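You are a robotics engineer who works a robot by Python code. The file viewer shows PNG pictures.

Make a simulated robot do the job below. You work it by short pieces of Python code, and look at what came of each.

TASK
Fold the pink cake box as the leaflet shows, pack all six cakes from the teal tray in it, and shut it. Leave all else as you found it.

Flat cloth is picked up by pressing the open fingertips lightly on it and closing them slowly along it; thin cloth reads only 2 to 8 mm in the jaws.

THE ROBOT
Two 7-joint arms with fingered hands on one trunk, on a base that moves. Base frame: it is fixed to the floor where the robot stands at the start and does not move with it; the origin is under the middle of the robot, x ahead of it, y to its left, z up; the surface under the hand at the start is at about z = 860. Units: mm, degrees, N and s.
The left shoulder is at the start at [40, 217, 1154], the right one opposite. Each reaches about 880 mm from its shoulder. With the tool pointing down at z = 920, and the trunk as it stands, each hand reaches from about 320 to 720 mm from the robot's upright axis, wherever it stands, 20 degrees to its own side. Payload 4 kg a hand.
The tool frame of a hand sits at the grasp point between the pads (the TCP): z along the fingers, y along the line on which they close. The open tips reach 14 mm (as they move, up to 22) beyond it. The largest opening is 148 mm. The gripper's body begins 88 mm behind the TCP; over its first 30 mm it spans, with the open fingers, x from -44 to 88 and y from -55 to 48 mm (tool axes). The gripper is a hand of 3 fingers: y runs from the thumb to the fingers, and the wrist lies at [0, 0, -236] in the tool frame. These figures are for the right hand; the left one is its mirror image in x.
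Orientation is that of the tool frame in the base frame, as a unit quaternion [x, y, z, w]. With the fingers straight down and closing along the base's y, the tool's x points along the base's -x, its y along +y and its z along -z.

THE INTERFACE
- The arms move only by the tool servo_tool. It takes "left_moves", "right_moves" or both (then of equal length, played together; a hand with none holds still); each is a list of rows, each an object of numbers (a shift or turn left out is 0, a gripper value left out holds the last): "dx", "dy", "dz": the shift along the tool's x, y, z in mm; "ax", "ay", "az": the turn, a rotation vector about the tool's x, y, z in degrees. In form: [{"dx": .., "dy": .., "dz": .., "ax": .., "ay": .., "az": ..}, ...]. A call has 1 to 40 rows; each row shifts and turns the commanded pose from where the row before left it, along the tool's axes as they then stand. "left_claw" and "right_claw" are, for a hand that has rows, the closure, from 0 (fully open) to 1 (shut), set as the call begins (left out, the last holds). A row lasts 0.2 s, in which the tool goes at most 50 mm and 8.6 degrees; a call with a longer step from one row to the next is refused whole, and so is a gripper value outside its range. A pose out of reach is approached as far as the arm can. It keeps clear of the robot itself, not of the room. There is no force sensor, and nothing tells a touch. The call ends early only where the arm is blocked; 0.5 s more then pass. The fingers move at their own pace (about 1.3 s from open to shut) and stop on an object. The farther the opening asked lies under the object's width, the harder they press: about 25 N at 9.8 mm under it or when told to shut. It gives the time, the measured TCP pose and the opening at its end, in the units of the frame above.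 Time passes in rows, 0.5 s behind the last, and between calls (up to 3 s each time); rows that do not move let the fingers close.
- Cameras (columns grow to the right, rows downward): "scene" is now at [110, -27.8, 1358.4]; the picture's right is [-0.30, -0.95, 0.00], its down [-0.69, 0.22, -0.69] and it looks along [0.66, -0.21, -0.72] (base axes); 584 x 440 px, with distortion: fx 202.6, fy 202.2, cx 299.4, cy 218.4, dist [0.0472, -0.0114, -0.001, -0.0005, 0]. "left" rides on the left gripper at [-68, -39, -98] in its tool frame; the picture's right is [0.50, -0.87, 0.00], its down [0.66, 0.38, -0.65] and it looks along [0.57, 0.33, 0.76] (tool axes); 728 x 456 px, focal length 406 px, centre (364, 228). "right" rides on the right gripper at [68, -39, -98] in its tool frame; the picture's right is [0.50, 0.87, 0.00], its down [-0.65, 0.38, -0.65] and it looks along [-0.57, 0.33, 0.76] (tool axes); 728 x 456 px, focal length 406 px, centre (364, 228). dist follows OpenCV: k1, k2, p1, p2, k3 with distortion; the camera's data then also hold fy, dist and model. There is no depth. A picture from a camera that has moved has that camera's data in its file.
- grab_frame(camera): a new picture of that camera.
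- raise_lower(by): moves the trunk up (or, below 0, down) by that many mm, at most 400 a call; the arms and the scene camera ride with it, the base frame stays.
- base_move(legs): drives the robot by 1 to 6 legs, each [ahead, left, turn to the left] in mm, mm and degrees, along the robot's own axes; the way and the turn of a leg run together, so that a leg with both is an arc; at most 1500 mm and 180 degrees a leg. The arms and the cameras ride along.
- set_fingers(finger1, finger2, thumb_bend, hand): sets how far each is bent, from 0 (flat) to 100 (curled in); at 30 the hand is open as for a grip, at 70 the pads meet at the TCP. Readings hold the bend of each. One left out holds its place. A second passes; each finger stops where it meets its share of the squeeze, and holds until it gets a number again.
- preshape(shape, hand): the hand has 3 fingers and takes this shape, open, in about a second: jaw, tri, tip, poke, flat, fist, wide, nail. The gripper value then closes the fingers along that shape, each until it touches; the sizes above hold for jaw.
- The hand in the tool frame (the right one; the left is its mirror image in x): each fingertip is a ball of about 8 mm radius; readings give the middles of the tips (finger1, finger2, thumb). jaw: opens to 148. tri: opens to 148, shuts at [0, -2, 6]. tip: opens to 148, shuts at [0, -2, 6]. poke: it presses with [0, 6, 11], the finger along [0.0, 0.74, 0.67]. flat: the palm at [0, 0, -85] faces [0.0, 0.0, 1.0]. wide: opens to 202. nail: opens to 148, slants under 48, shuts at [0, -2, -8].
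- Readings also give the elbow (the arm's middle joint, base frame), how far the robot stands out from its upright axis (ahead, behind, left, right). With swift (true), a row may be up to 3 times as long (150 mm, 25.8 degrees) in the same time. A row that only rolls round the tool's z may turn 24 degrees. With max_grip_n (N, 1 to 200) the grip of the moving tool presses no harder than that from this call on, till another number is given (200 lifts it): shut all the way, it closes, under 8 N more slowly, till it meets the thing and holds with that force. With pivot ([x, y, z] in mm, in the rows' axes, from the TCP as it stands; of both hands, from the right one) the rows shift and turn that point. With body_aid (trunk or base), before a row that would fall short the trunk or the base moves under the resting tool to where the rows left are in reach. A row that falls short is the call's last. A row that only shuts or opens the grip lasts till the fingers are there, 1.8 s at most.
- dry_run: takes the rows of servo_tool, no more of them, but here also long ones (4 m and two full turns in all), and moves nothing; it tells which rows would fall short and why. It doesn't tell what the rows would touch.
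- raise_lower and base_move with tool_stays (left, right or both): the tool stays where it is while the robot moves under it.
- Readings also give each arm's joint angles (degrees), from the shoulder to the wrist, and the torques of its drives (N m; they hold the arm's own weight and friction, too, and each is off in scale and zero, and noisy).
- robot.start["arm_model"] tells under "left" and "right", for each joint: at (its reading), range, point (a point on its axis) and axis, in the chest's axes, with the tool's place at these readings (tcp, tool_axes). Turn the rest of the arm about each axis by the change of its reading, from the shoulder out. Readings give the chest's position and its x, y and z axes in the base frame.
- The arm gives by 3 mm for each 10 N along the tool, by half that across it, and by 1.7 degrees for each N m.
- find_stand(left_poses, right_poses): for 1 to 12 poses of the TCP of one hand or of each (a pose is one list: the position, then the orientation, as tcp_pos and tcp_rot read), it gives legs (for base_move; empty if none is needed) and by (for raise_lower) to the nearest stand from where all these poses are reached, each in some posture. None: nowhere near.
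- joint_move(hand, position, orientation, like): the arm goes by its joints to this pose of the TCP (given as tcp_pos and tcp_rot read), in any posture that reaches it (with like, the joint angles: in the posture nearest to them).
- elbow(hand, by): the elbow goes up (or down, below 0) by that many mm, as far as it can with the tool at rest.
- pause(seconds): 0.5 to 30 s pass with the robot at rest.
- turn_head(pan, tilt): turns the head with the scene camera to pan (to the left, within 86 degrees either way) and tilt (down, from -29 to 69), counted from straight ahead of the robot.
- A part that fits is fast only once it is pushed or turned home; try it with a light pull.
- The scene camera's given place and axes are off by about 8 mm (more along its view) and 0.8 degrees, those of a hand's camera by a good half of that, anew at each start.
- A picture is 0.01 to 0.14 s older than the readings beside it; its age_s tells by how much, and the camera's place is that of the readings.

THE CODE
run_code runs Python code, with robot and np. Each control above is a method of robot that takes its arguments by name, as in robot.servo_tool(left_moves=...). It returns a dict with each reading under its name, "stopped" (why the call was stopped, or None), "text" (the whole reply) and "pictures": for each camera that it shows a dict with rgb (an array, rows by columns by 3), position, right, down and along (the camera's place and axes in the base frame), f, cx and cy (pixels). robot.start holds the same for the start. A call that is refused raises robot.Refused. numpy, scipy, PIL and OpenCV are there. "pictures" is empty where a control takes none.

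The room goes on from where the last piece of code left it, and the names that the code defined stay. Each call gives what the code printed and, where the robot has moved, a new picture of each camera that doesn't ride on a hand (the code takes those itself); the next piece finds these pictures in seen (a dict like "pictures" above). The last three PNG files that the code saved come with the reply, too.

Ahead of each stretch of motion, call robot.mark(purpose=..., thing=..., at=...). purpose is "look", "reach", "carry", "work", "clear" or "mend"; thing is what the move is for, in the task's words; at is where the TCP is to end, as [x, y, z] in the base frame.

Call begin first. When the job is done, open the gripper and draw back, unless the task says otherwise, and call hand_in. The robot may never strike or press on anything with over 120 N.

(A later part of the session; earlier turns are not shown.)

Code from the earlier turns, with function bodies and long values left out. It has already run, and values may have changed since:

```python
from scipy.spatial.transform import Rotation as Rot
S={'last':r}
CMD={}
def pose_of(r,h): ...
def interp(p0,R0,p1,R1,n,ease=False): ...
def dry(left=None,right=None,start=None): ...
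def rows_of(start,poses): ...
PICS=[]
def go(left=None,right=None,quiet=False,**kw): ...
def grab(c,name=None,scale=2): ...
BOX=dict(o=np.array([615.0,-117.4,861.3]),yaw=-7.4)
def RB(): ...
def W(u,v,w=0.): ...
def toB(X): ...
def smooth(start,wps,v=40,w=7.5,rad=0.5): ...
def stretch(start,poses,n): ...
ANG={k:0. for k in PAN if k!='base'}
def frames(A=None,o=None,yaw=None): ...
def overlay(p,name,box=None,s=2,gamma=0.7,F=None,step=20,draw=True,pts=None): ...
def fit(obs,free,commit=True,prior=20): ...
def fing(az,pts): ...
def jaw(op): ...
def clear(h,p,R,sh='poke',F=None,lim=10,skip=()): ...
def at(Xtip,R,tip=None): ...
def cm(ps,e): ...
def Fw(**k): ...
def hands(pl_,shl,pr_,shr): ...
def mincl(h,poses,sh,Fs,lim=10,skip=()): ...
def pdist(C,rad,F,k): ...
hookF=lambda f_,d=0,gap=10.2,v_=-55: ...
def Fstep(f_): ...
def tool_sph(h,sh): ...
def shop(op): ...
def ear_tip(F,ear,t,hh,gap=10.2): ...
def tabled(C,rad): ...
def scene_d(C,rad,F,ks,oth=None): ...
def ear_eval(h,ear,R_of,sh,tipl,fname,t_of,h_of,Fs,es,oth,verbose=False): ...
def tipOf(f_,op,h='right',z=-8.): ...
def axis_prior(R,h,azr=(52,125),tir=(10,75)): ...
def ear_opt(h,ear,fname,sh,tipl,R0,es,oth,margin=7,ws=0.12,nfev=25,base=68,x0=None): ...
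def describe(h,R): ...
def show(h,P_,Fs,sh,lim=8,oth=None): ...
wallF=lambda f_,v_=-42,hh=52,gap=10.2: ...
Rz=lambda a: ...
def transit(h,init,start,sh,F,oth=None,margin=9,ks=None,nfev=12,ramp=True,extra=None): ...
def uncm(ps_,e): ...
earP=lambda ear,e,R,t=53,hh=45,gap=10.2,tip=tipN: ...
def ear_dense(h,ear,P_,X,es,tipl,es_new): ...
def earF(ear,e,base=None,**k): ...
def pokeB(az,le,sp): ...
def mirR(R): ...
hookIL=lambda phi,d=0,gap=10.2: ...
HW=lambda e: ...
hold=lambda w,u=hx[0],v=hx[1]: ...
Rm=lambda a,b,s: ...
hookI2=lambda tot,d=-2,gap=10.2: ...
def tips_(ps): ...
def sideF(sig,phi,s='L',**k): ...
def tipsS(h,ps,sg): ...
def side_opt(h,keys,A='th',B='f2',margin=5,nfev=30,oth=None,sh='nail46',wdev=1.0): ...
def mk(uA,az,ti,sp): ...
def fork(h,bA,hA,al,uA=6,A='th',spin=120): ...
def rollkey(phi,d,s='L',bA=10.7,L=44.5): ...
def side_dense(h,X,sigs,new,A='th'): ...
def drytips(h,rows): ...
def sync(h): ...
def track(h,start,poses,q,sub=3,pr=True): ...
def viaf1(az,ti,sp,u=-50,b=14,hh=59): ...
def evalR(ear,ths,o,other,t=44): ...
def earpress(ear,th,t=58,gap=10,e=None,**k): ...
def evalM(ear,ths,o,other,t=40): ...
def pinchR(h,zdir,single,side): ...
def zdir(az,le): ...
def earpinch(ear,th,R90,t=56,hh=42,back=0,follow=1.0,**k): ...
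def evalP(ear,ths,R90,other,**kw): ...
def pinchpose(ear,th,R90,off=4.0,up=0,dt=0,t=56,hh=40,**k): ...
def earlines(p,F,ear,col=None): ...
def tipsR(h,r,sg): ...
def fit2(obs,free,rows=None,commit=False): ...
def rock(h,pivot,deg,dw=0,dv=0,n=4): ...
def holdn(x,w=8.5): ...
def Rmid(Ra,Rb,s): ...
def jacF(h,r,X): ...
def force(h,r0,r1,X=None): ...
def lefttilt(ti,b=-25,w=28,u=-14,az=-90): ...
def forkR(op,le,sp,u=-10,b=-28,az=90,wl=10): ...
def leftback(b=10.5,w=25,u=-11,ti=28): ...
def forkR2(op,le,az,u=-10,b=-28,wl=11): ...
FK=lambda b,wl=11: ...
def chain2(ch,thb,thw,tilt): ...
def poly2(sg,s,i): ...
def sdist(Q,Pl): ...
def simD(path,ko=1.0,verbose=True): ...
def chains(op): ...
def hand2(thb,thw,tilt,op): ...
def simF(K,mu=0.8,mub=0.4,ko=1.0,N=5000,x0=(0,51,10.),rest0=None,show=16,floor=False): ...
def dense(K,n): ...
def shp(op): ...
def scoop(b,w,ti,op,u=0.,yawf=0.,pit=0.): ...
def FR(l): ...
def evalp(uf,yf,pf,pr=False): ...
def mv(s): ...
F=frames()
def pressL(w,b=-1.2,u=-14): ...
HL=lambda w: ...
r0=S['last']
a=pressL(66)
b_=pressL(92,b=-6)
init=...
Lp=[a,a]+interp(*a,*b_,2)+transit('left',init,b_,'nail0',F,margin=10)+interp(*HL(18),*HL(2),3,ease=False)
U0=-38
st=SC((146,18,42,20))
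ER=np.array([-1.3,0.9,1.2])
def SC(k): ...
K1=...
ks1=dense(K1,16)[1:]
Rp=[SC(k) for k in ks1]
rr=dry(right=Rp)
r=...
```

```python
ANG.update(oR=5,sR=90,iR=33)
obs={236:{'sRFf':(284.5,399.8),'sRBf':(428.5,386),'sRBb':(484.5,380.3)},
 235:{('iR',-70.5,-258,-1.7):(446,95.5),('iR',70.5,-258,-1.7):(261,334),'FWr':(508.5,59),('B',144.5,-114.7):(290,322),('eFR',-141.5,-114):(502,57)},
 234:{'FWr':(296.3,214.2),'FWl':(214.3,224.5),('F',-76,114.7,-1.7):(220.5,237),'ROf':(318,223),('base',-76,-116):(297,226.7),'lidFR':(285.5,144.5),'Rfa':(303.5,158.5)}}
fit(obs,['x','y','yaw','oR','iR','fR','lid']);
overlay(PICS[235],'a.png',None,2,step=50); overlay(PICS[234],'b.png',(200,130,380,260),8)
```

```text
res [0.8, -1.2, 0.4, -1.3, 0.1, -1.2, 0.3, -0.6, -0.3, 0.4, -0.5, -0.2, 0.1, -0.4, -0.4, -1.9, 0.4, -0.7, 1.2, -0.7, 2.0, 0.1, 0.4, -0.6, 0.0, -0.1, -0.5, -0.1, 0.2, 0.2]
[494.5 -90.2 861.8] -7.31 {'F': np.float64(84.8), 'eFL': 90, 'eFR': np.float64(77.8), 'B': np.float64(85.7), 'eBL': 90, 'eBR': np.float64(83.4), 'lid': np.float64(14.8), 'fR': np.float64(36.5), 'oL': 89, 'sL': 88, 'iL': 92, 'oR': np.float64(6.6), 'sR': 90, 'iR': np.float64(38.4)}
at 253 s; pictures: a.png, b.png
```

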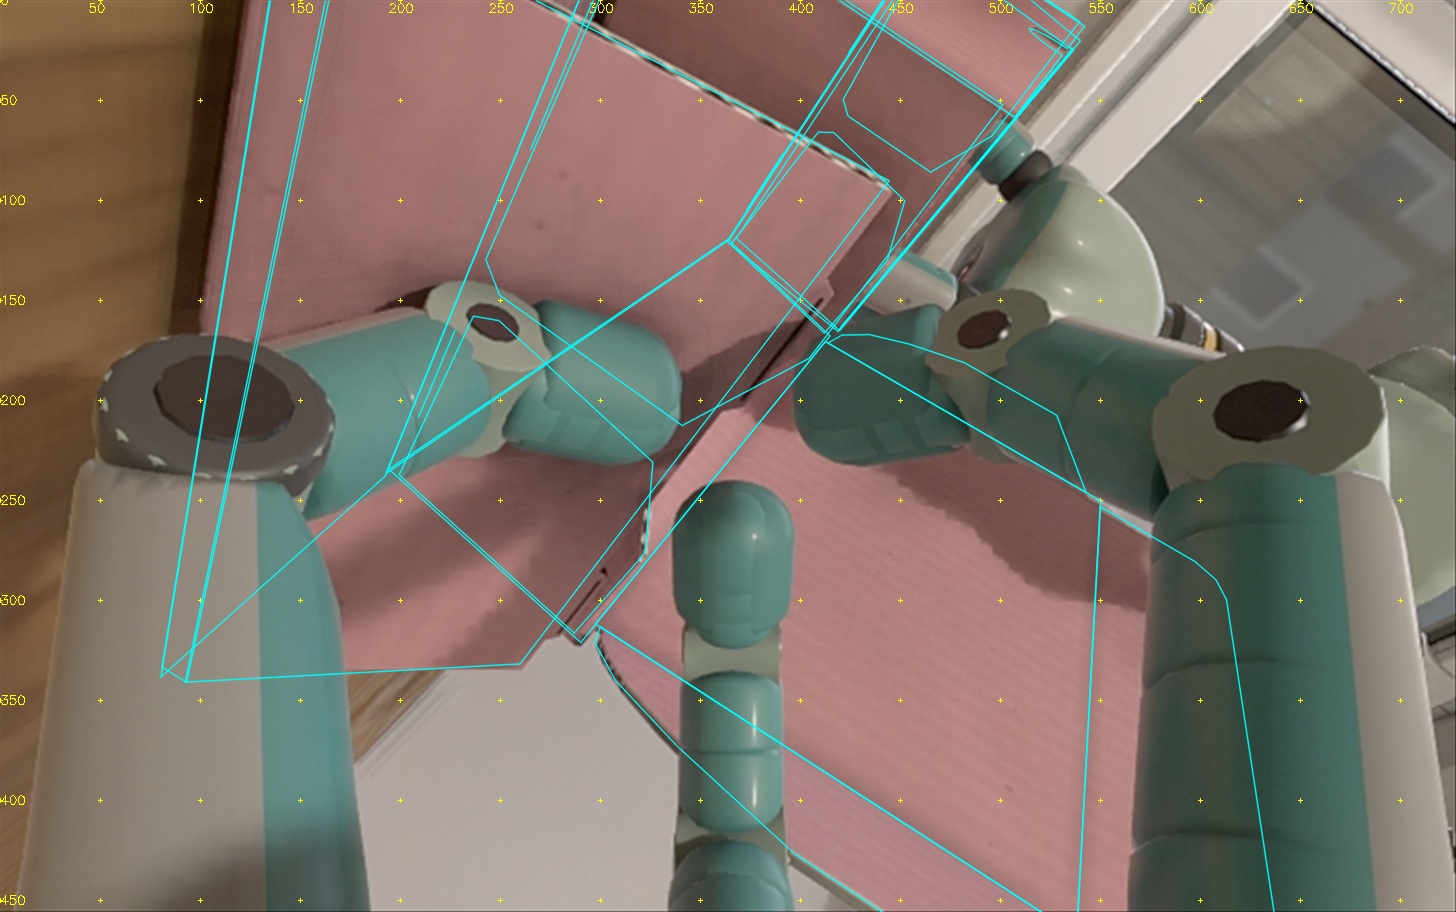

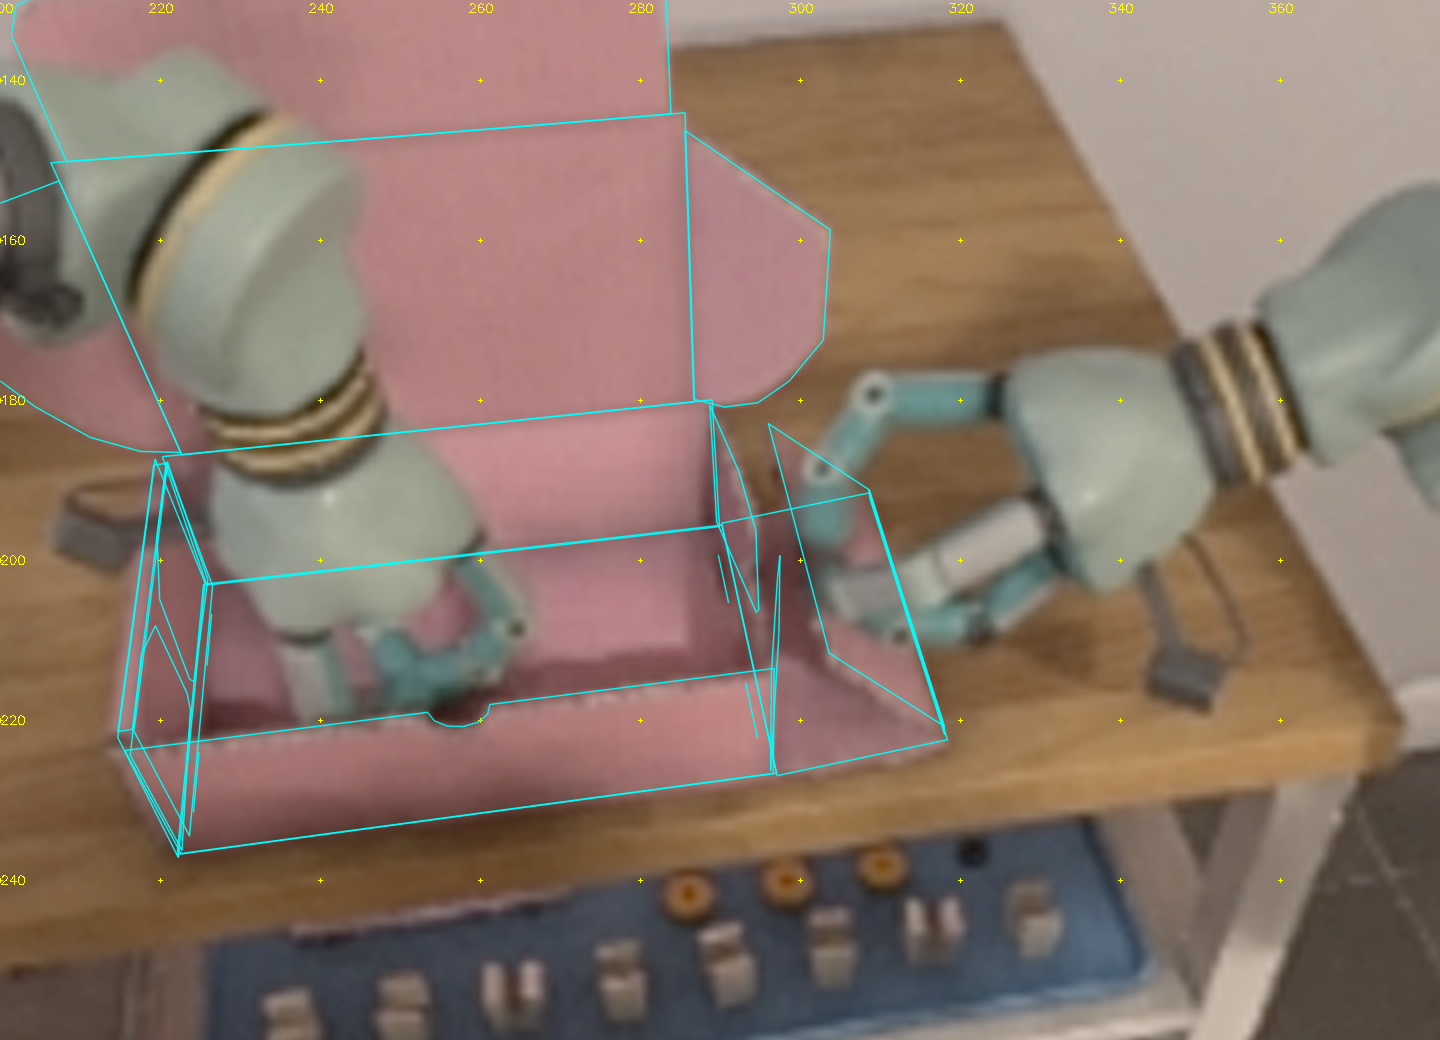

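```python
def jawN(op):
    if op<=46: return shp(op)
    if op>=70: return jaw(op)
    s=(op-46)/24; a=np.array(shp(46)['f'])*(1-s)+np.array(jaw(70)['f'])*s; return {'th':[tuple(x) for x in a],'f':[tuple(x) for x in a]}
f2t=fing(150,[(53,5)])[0]
def flp(u,b,w,pit=20,ti=8):
    R=Rot.from_rotvec(RB().apply([0,-1,0])*np.radians(pit))*pokeB(90,ti,-180); return at(W(u,-(116+b),w),R,f2t)
Frest=Fw(oR=2,sR=60,iR=20)
a=flp(22,25,114); print(describe('right',a[1]),tipsS('right',a,-1),clear('right',*a,jaw(90),F=Frest,lim=20),hands(pose_of(S['last'],'left'),'nail0',a,jaw(90)))
for (u,b,w),L_,f_ in (((60,29,114),5,12),((100,31,112),-15,-20),((112,31,110),-25,-20)):
    ps=flp(u,b,w); print(clear('right',*ps,jaw(90),F=Fw(oR=2,sR=60,iR=20,lid=L_,fR=f_),lim=15))
pR,RR=CMD['right']
m1=(pR+RB().apply([-2,-22,28]),Rmid(RR,a[1],0.22)); m2=(a[0]+RB().apply([-10,-6,10]),Rmid(RR,a[1],0.8))
init=smooth(CMD['right'],[m1+(22,),m2+(22,),cm(a,ER)+(14,)],v=22,w=7.5)
print(len(init))
for i,ps in enumerate(init):
    op=min(90,20+i*22); tt=toB(ps[0]+ps[1].apply(fing(-90,[jawN(op)['th'][0]])[0]))
    print(i,op,np.round([-tt[1]-116,tt[2]]),clear('right',*ps,jawN(op),F=Frest,lim=12))
dry(right=init+interp(*init[-1],*flp(100,31,112),5))
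track('right',CMD['right'],[init[4],init[-1],flp(100,31,112)],S['last']['right_joint angles'],sub=6);
```

```text
(22, 21, -111) {'th': [-23, 83, 103], 'f1': [-49, 39, 100], 'f2': [-1, 39, 118]} {'eFR:f10': 17.8, 'fR:f20': 9.9, 'fR:f21': 9.9, 'fR:f22': 10.4, 'iR:th0': 16.3} (115.7, 'f22', 'f10')
{'fR:f20': 3.1, 'fR:f21': 5.5, 'fR:f22': 13.0}
{'fR:f20': 1.2, 'fR:f21': 10.1}
{'fR:f20': -1.9, 'fR:f21': 10.0}
9
0 20 [50. 57.] {'iR:th0': 1.9, 'iR:th1': -6.7}
1 42 [69. 65.] {'iR:th0': -7.2, 'iR:th1': -1.7}
2 64 [76. 61.] {'iR:th0': -8.8, 'iR:th1': 5.9}
3 86 [88. 60.] {'fR:f20': 11.7, 'fR:f21': 11.7, 'iR:th0': -2.0}
4 90 [96. 68.] {'fR:f20': 10.5, 'fR:f21': 10.5, 'iR:th0': 4.7}
5 90 [101.  78.] {'fR:f20': 10.6, 'fR:f21': 10.6, 'iR:th0': 10.5}
6 90 [105.  85.] {'fR:f20': 10.1, 'fR:f21': 10.1}
7 90 [105.  86.] {'fR:f20': 8.5, 'fR:f21': 8.4, 'fR:f22': 9.0}
8 90 [104.  86.] {'fR:f20': 8.6, 'fR:f21': 8.6, 'fR:f22': 9.1}
every row is in reach
right fingertips at the last pose, as now bent (base frame): [[510.0, -260.0, 963.0], [539.0, -263.0, 974.0], [523.0, -288.0, 965.0]]
(69, 35, -159) [63, 38, -45, 97, -129, 103, 106] 0.0 [ 161. -506. 1033.]
(22, 21, -111) [76, 34, -64, 102, -150, 114, 112] 0.0 [ 202. -482. 1090.]
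(22, 21, -111) [79, 27, -64, 80, -148, 108, 102] 0.0 [ 226. -447. 1099.]
at 253 s; pictures: scene
```

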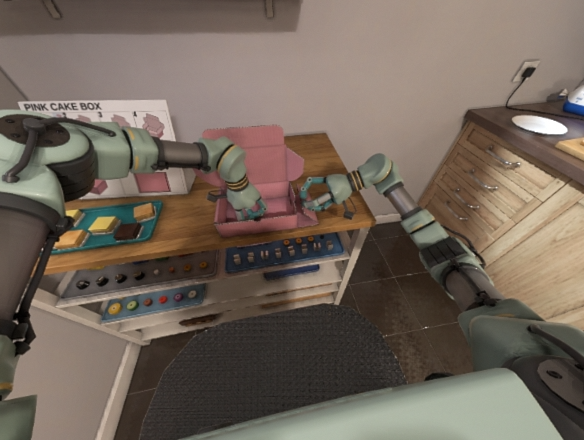

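```python
pu=cm(flp(102,31,112),ER)
Rp=init+interp(*init[-1],*pu,6,ease=True)
robot.mark(purpose='mend',thing="pink cake box, lid's right flap (bend it back out of the way)",at=pu[0].round().tolist())
r=go(right=Rp,right_claw=0.39); print(tipsR('right',r,-1),r['right_fingertips'])
Fx=Fw(oR=2,sR=60,iR=20,lid=-10,fR=-10)
grab('scene'); overlay(PICS[-1],'a.png',(170,90,380,260),7,F=Fx)
grab('right'); overlay(PICS[-1],'b.png',None,2,step=50,F=Fx)
```

```text
left [492.9 -67.2 862.5] err [ 1.8 -1.3  7.9] [ 0.1 -0.3  0. ] w 0.1 bend [76.0, 75.0, 64.0] q [103, 12, -125, 76, -86, 65, 64]
right [ 528.  -269.1  958.8] err [-3.6  2.   0.7] [ 0.2 -0.1 -0. ] w 90.1 bend [45.0, 46.0, 45.0] q [80, 28, -67, 82, -145, 106, 104]
[[14.2, 28.8, 79.3], [98.6, 30.6, 111.0], [59.9, 108.9, 83.6]] [[45.4, 27.7, 6.3], [-44.8, 26.2, 5.2], [0.8, -53.2, 6.5]]
pic scene 237
pic right 238
at 257 s; pictures: scene, a.png, b.png
```

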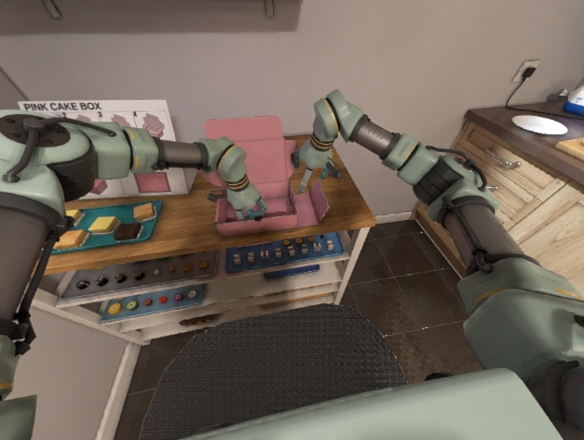

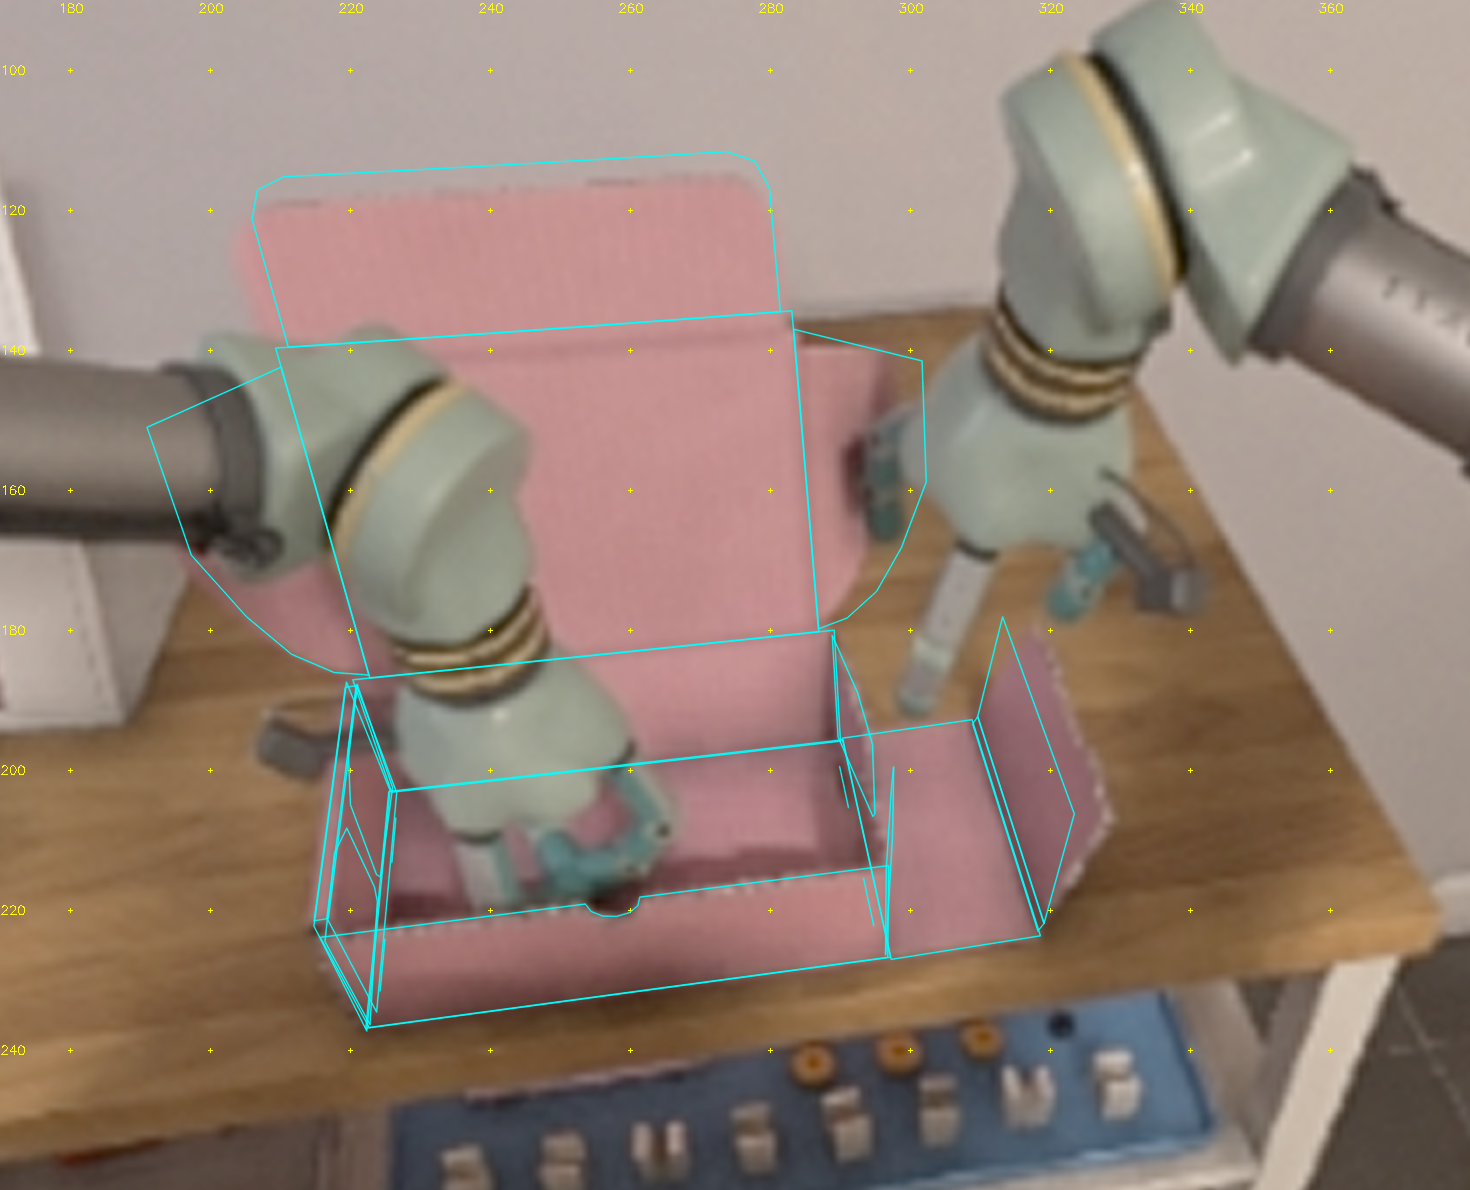

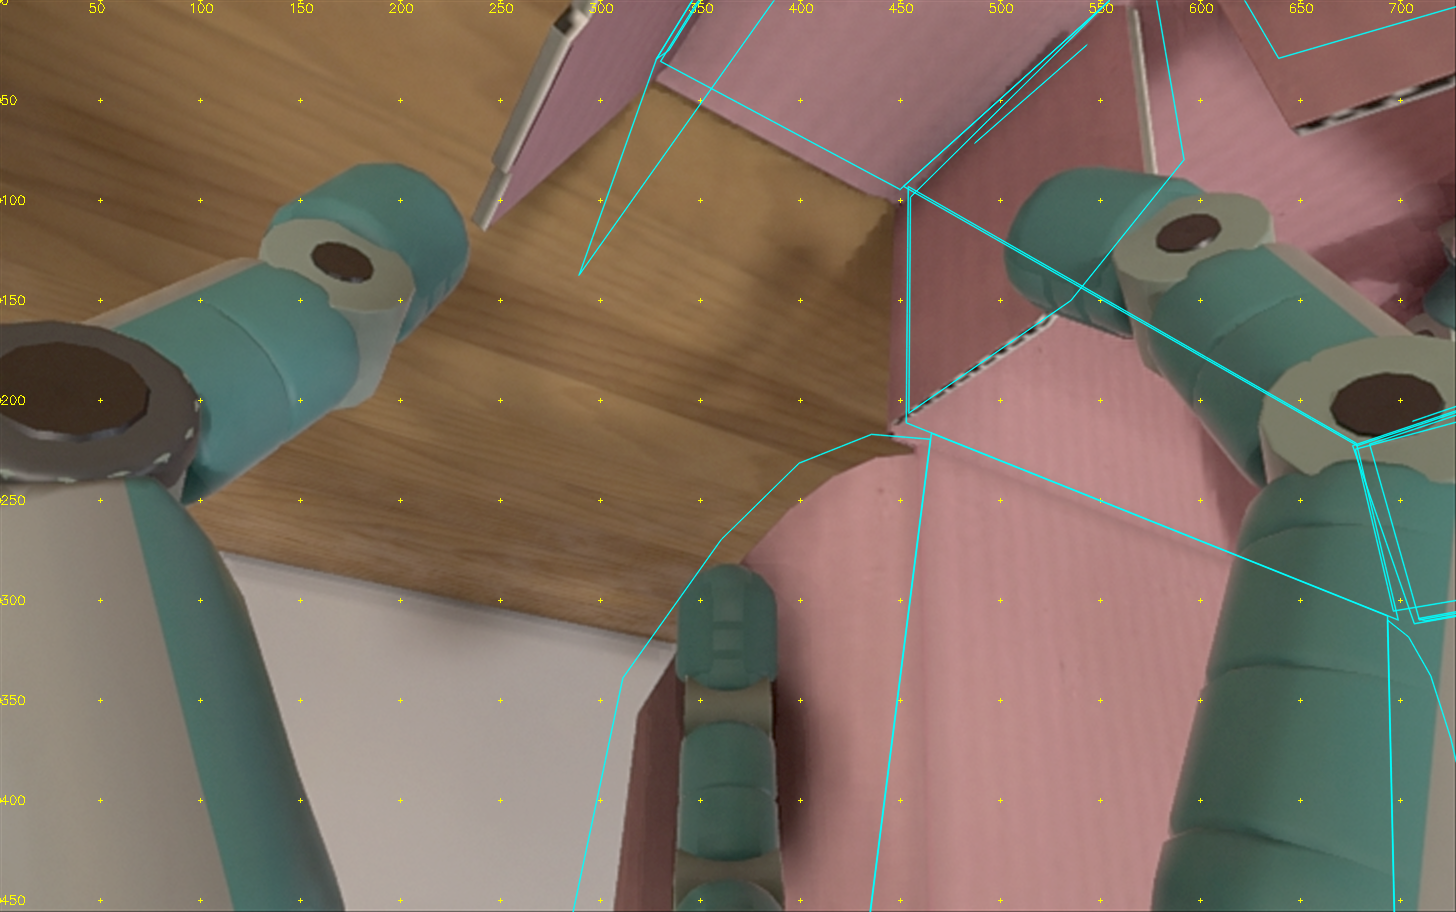

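```python
ANG.update(oR=0,sR=55,iR=15,lid=2,fR=-35)
obs={238:{('B',144.5,-114.7):(445,215),('base',76,-116):(449,100),'ROb':(327,41),'RIb':(245,112),('fR',210,-166):(319,358),('fR',146,-107):(458,225),('eFR',-139,-162):(648,66)},
 237:{'FWr':(297,213.8),'FWl':(215,224),('F',-76,114.7,-1.7):(221,236.7),'ROf':(318.5,224.5),'RIf':(328.7,206.5),'RIb':(317.7,179),'lidFR':(283.5,138),'Rfa':(298,139.5)}}
fit(obs,['x','y','yaw','oR','iR','fR','lid','eFR','B']);
overlay(PICS[238],'a.png',None,2,step=50); overlay(PICS[237],'b.png',(170,90,380,260),7)
F=frames(); tp=pose_of(S['last'],'right'); X=tp[0]+tp[1].apply(S['last']['right_fingertips'][1]); print('f2 in flap frame',((X-F['fR'][1])@F['fR'][0]).round(1))
```

```text
res [0.1, 1.2, -9.0, 9.1, -2.0, 2.4, 0.1, -1.7, 0.7, -0.3, 0.1, 0.1, 1.6, -1.3, 1.4, -6.5, 4.5, -2.4, 4.9, -1.7, -1.3, -2.7, -1.9, -1.0, -3.8, 0.7, -0.8, -0.1, -0.1, 0.5]
[509.8 -94.9 861.8] -2.8 {'F': np.float64(84.8), 'eFL': 90, 'eFR': np.float64(81.6), 'B': np.float64(99.6), 'eBL': 90, 'eBR': np.float64(83.4), 'lid': np.float64(-10.2), 'fR': np.float64(-29.4), 'oL': 89, 'sL': 88, 'iL': 92, 'oR': np.float64(-19.6), 'sR': 55, 'iR': np.float64(31.2)}
f2 in flap frame [ 188.5 -147.4   15.3]
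at 257 s; pictures: a.png, b.png
```

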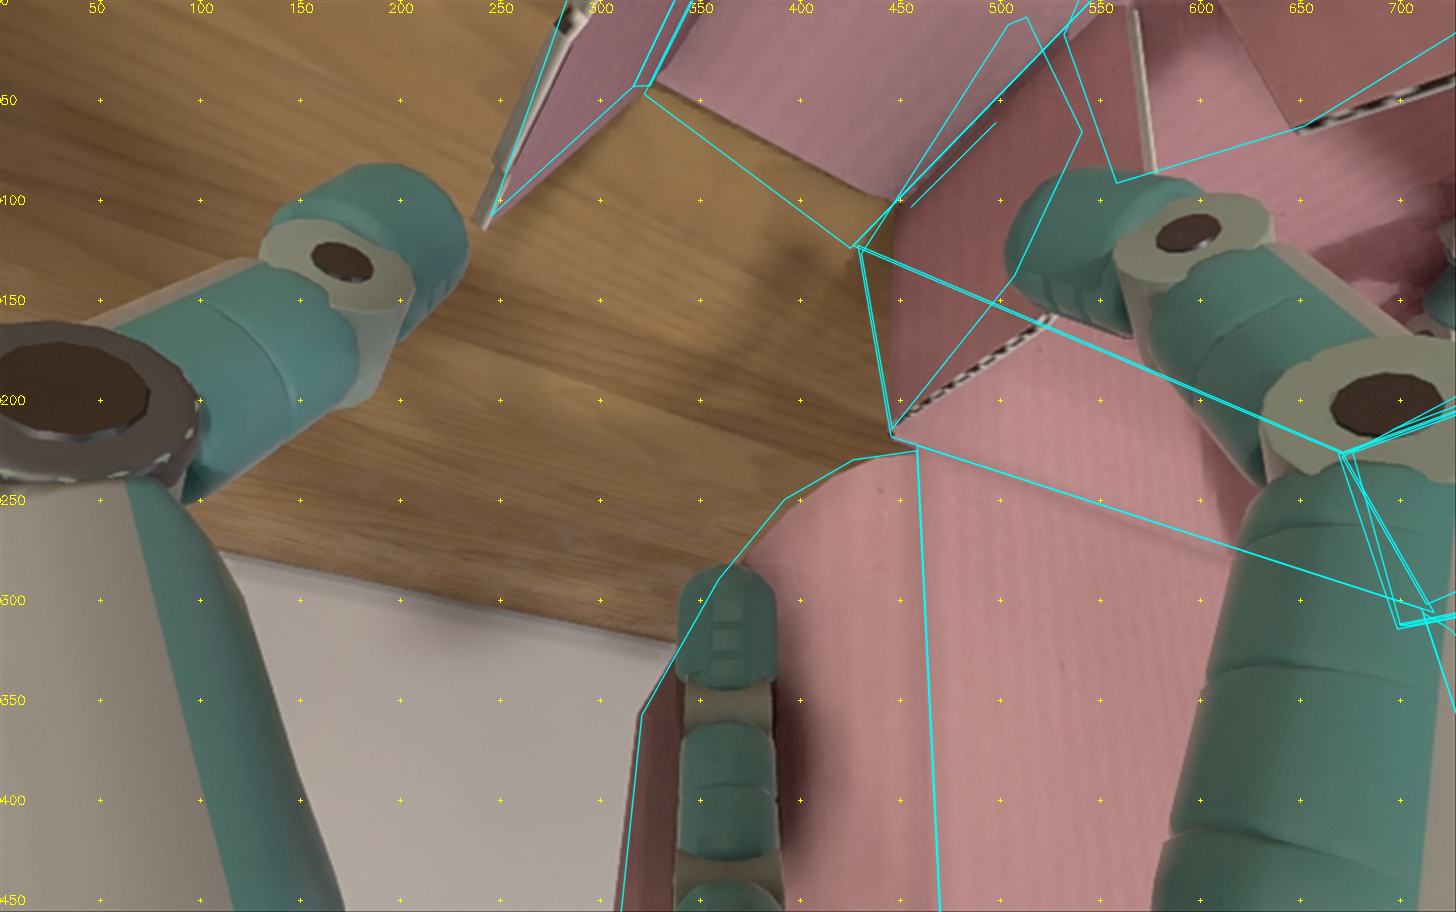

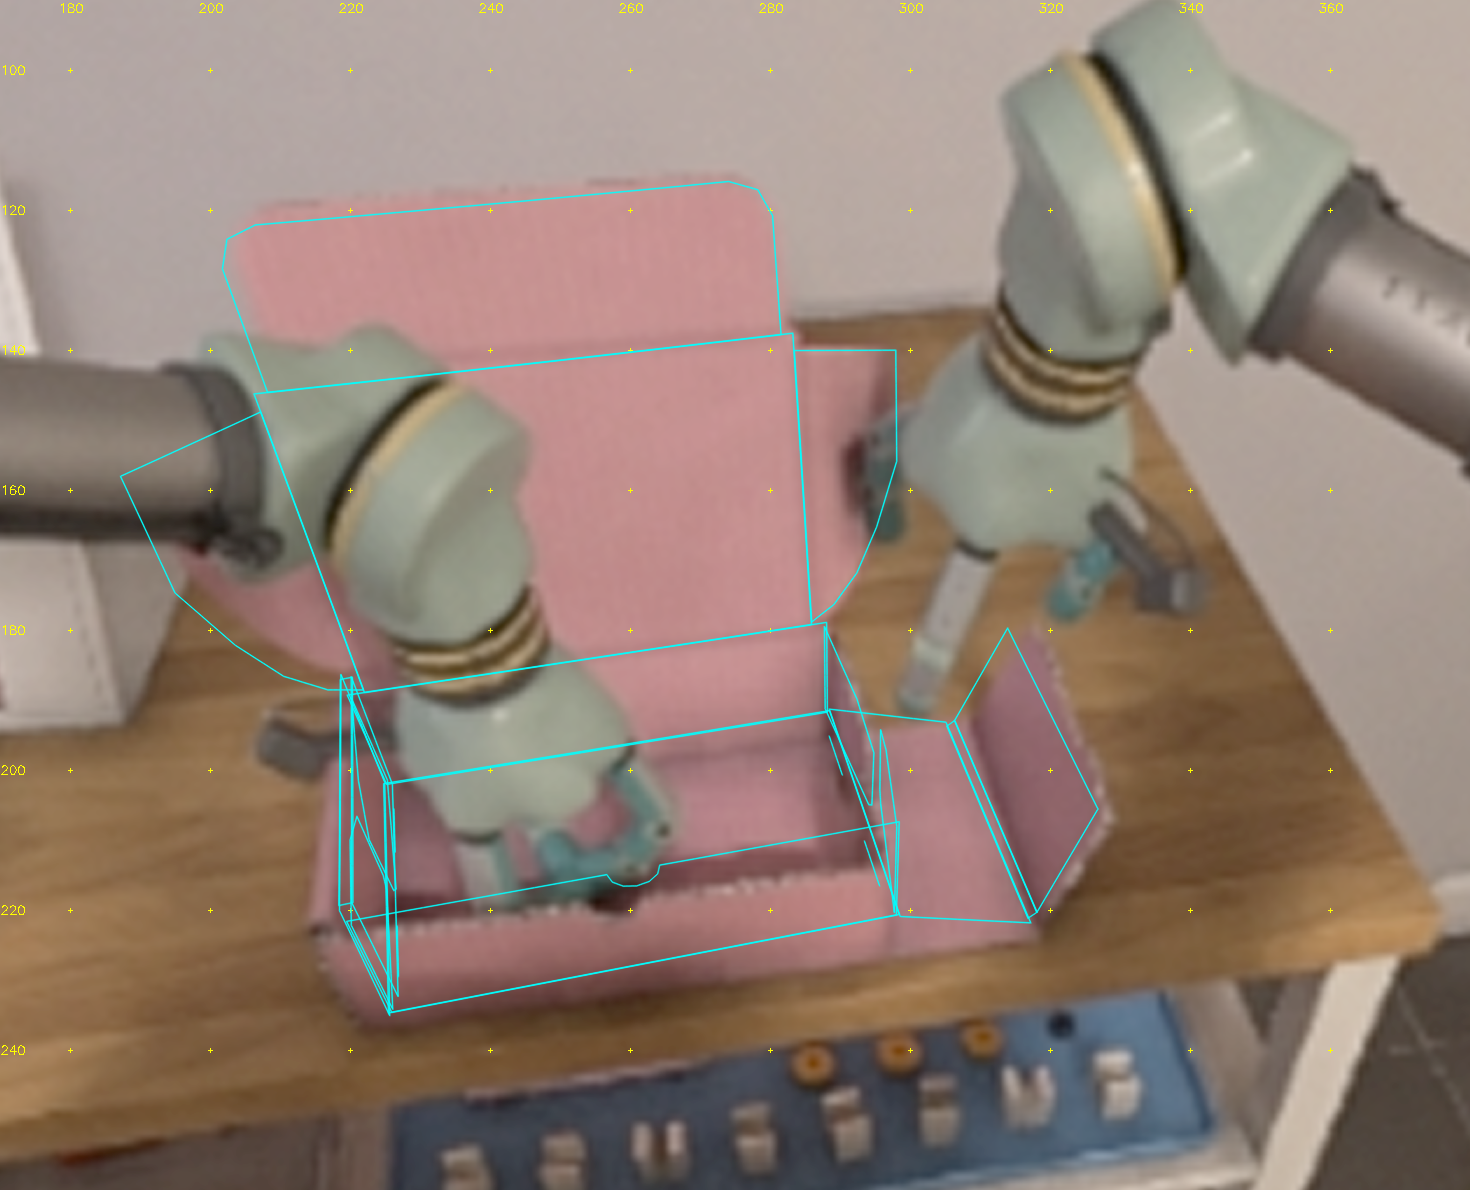

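```python
BOX['o']=np.array([496.,-90.,861.8]); BOX['yaw']=-7.3
ANG.update(oR=0,sR=55,iR=15,lid=2,fR=-35,B=85.5,eFR=80)
obs[238].pop(('eFR',-139,-162)); obs[238][('eFR',-126.5,-186.5)]=(648,66)
fit(obs,['x','y','yaw','oR','iR','fR','lid','eFR','B']);
overlay(PICS[238],'a.png',None,2,step=50); overlay(PICS[237],'b.png',(170,90,380,260),7)
F=frames(); print('f2 in flap frame',((X-F['fR'][1])@F['fR'][0]).round(1))
```

```text
res [0.3, 0.9, 0.0, -0.6, 0.9, -1.7, -0.4, 0.1, 0.2, 0.1, -0.1, -0.1, 0.0, -0.0, -0.5, -1.1, 0.6, -0.7, 1.5, 0.0, -0.4, -1.5, -0.6, -0.5, -0.6, -0.7, -0.4, -0.2, 0.0, 0.3]
[497.4 -89.6 861.8] -6.91 {'F': np.float64(84.8), 'eFL': 90, 'eFR': np.float64(88.6), 'B': np.float64(83.1), 'eBL': 90, 'eBR': np.float64(83.4), 'lid': np.float64(6.2), 'fR': np.float64(-34.8), 'oL': 89, 'sL': 88, 'iL': 92, 'oR': np.float64(0.9), 'sR': 55, 'iR': np.float64(11.4)}
f2 in flap frame [ 188.1 -146.6   14.9]
at 257 s; pictures: a.png, b.png
```

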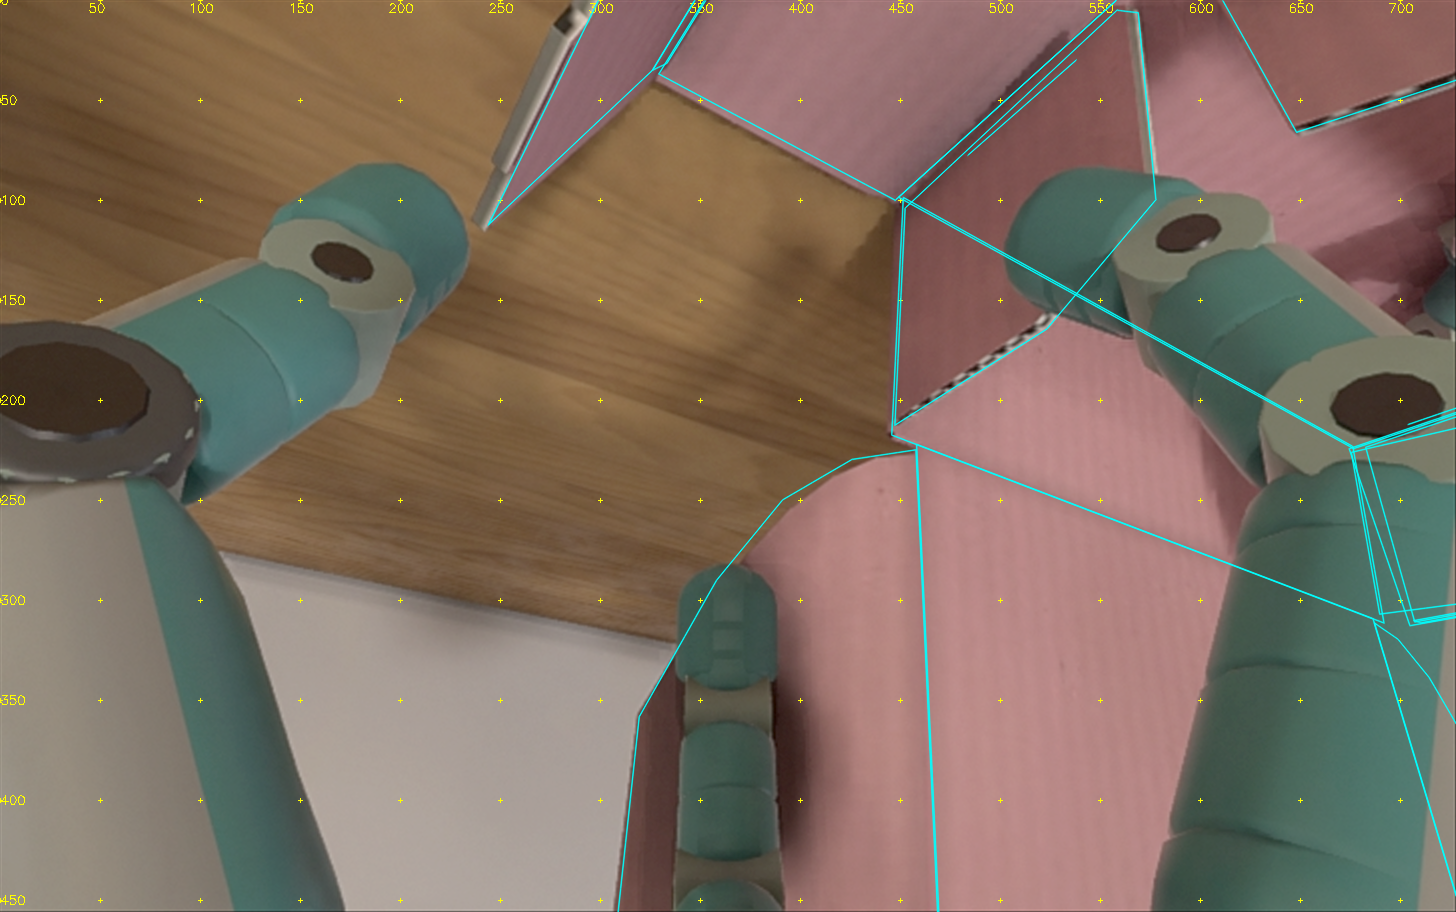

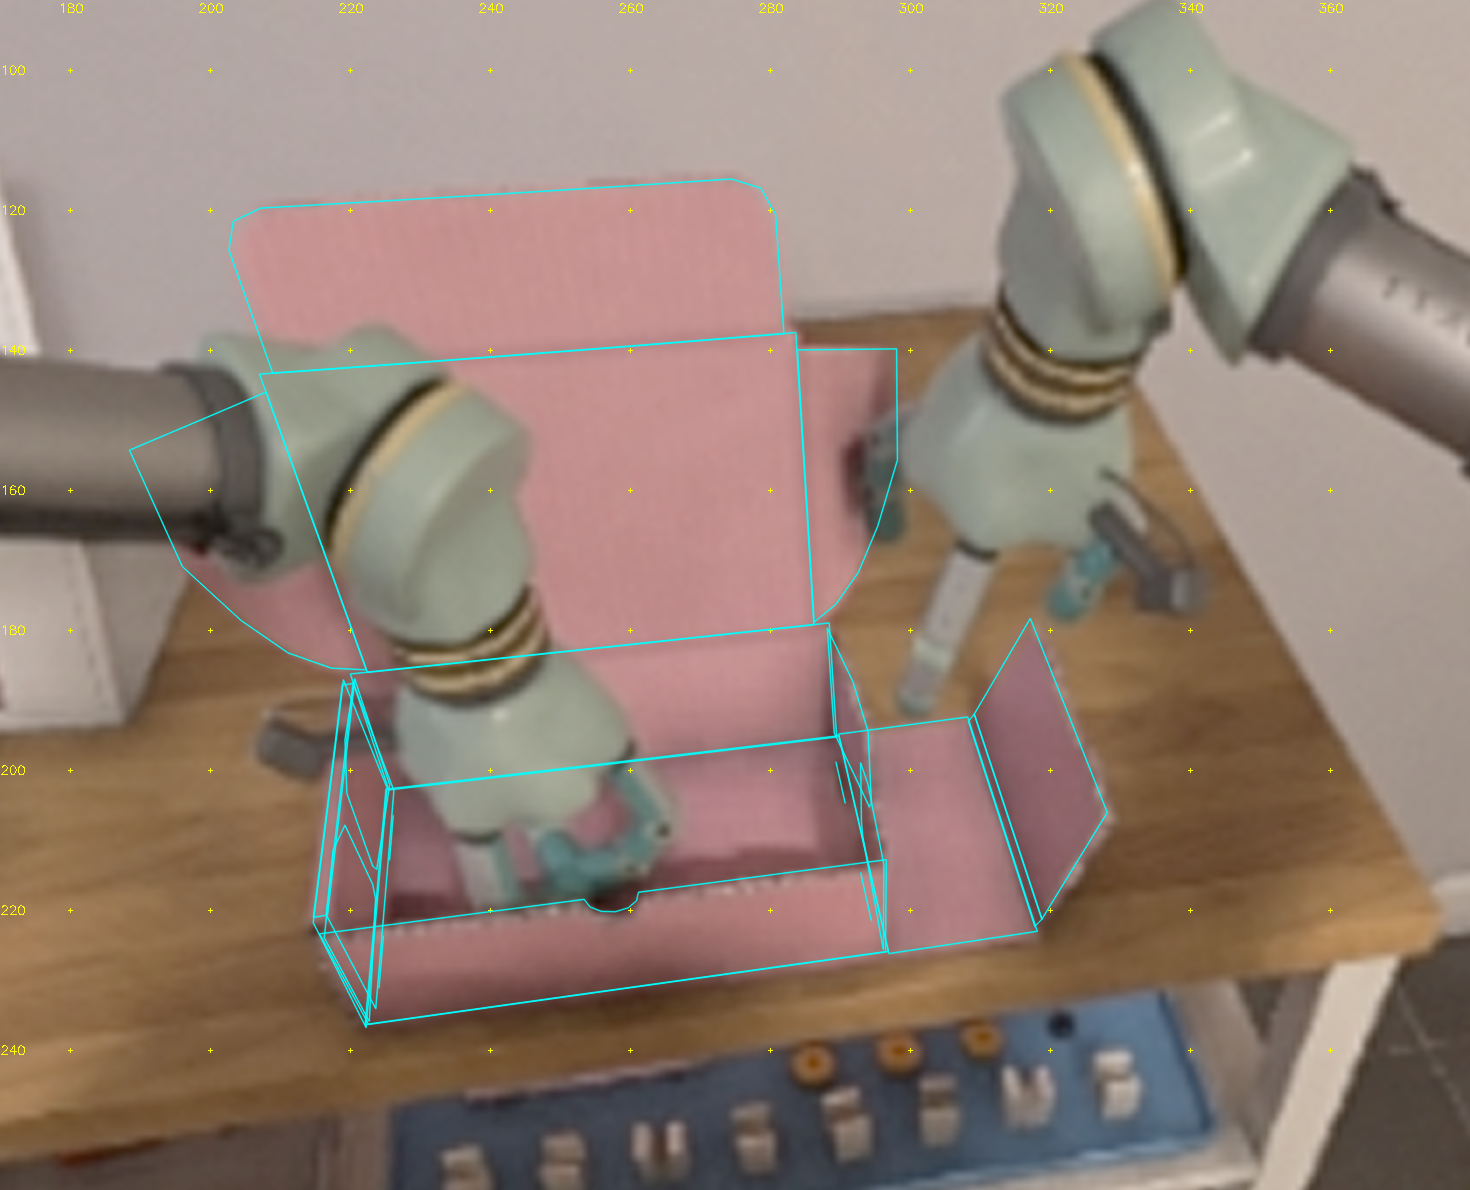

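```python
ER=np.array([-2.2,1.2,1.2])
pu2=cm(flp(110,23,114),ER)
Rpin=pokeB(90,22,-180)
def pinch_in(sig,tot,d=42,u=-25,back=0,off=0):
    s_=np.radians(sig); t_=np.radians(tot); root=np.array([70*np.cos(s_),70*np.sin(s_)-0.4])+5.5*np.array([np.cos(np.radians((sig+tot)/2+12)),np.sin(np.radians((sig+tot)/2+12))])
    P=root+(d+back)*np.array([np.cos(t_),np.sin(t_)])+(0.5+off)*np.array([np.sin(t_),-np.cos(t_)])
    return cm(at(W(u,-(116+P[0]),P[1]),pokeB(90,90-tot,-180),np.array([0,-2.,-8.5])),ER)
ab=pinch_in(0,67,back=48,off=3)
mid=(flp(40,40,135)[0],Rmid(pu2[1],ab[1],0.4))
Rp=interp(*CMD['right'],*pu2,2,ease=True)+[pu2]+smooth(pu2,[cm(flp(70,33,120),ER)+(20,),mid+(25,),ab+(22,)],v=25)
Frest=Fw(lid=14,B=85.5,fR=0)
for i,ps in enumerate(Rp[4:]): print(i,toB(ps[0]).round(),clear('right',*ps,jaw(90),F=Frest,lim=10))
rr=dry(right=Rp)
```

```text
0 [  43. -173.  102.] {'fR:f20': 3.3, 'fR:f21': -1.9, 'fR:f22': -10.0}
1 [  24. -178.  107.] {'fR:f20': -5.9, 'fR:f21': -5.9, 'fR:f22': -2.7}
2 [   4. -182.  116.] {}
3 [  -7. -191.  112.] {}
4 [ -14. -205.   97.] {}
5 [ -20. -218.   83.] {}
6 [ -23. -224.   77.] {}
every row is in reach
right fingertips at the last pose, as now bent (base frame): [[405.0, -276.0, 945.0], [495.0, -289.0, 945.0], [441.0, -355.0, 913.0]]
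at 257 s; pictures: scene
```

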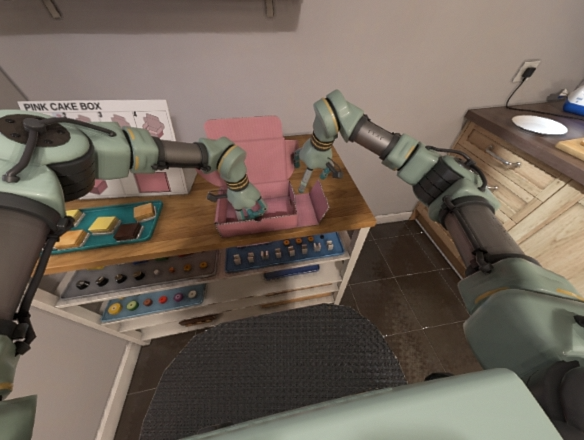

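```python
robot.mark(purpose='mend',thing='pink cake box, right side wall (take hold of its inner wall)',at=ab[0].round().tolist())
r=go(right=Rp); print(tipsR('right',r,-1))
ANG.update(lid=14,B=85.5,fR=0)
grab('scene'); overlay(PICS[-1],'a.png',(170,90,380,260),7)
grab('right'); overlay(PICS[-1],'b.png',None,2,step=50)
```

```text
left [492.5 -67.8 862. ] err [ 1.4 -1.9  7.4] [ 0.2 -0.4 -0.1] w 0.1 bend [76.0, 75.0, 64.0] q [103, 12, -125, 76, -86, 65, 64]
right [ 447.5 -307.3  939.7] err [-0.4  1.9  1.1] [-0.1 -0.1 -0.5] w 91.6 bend [45.0, 45.0, 45.0] q [75, 38, -61, 80, -125, 113, 93]
[[-68.5, 77.8, 82.8], [23.2, 79.8, 82.6], [-24.5, 152.6, 51.2]]
pic scene 239
pic right 240
at 260 s; pictures: scene, a.png, b.png
```

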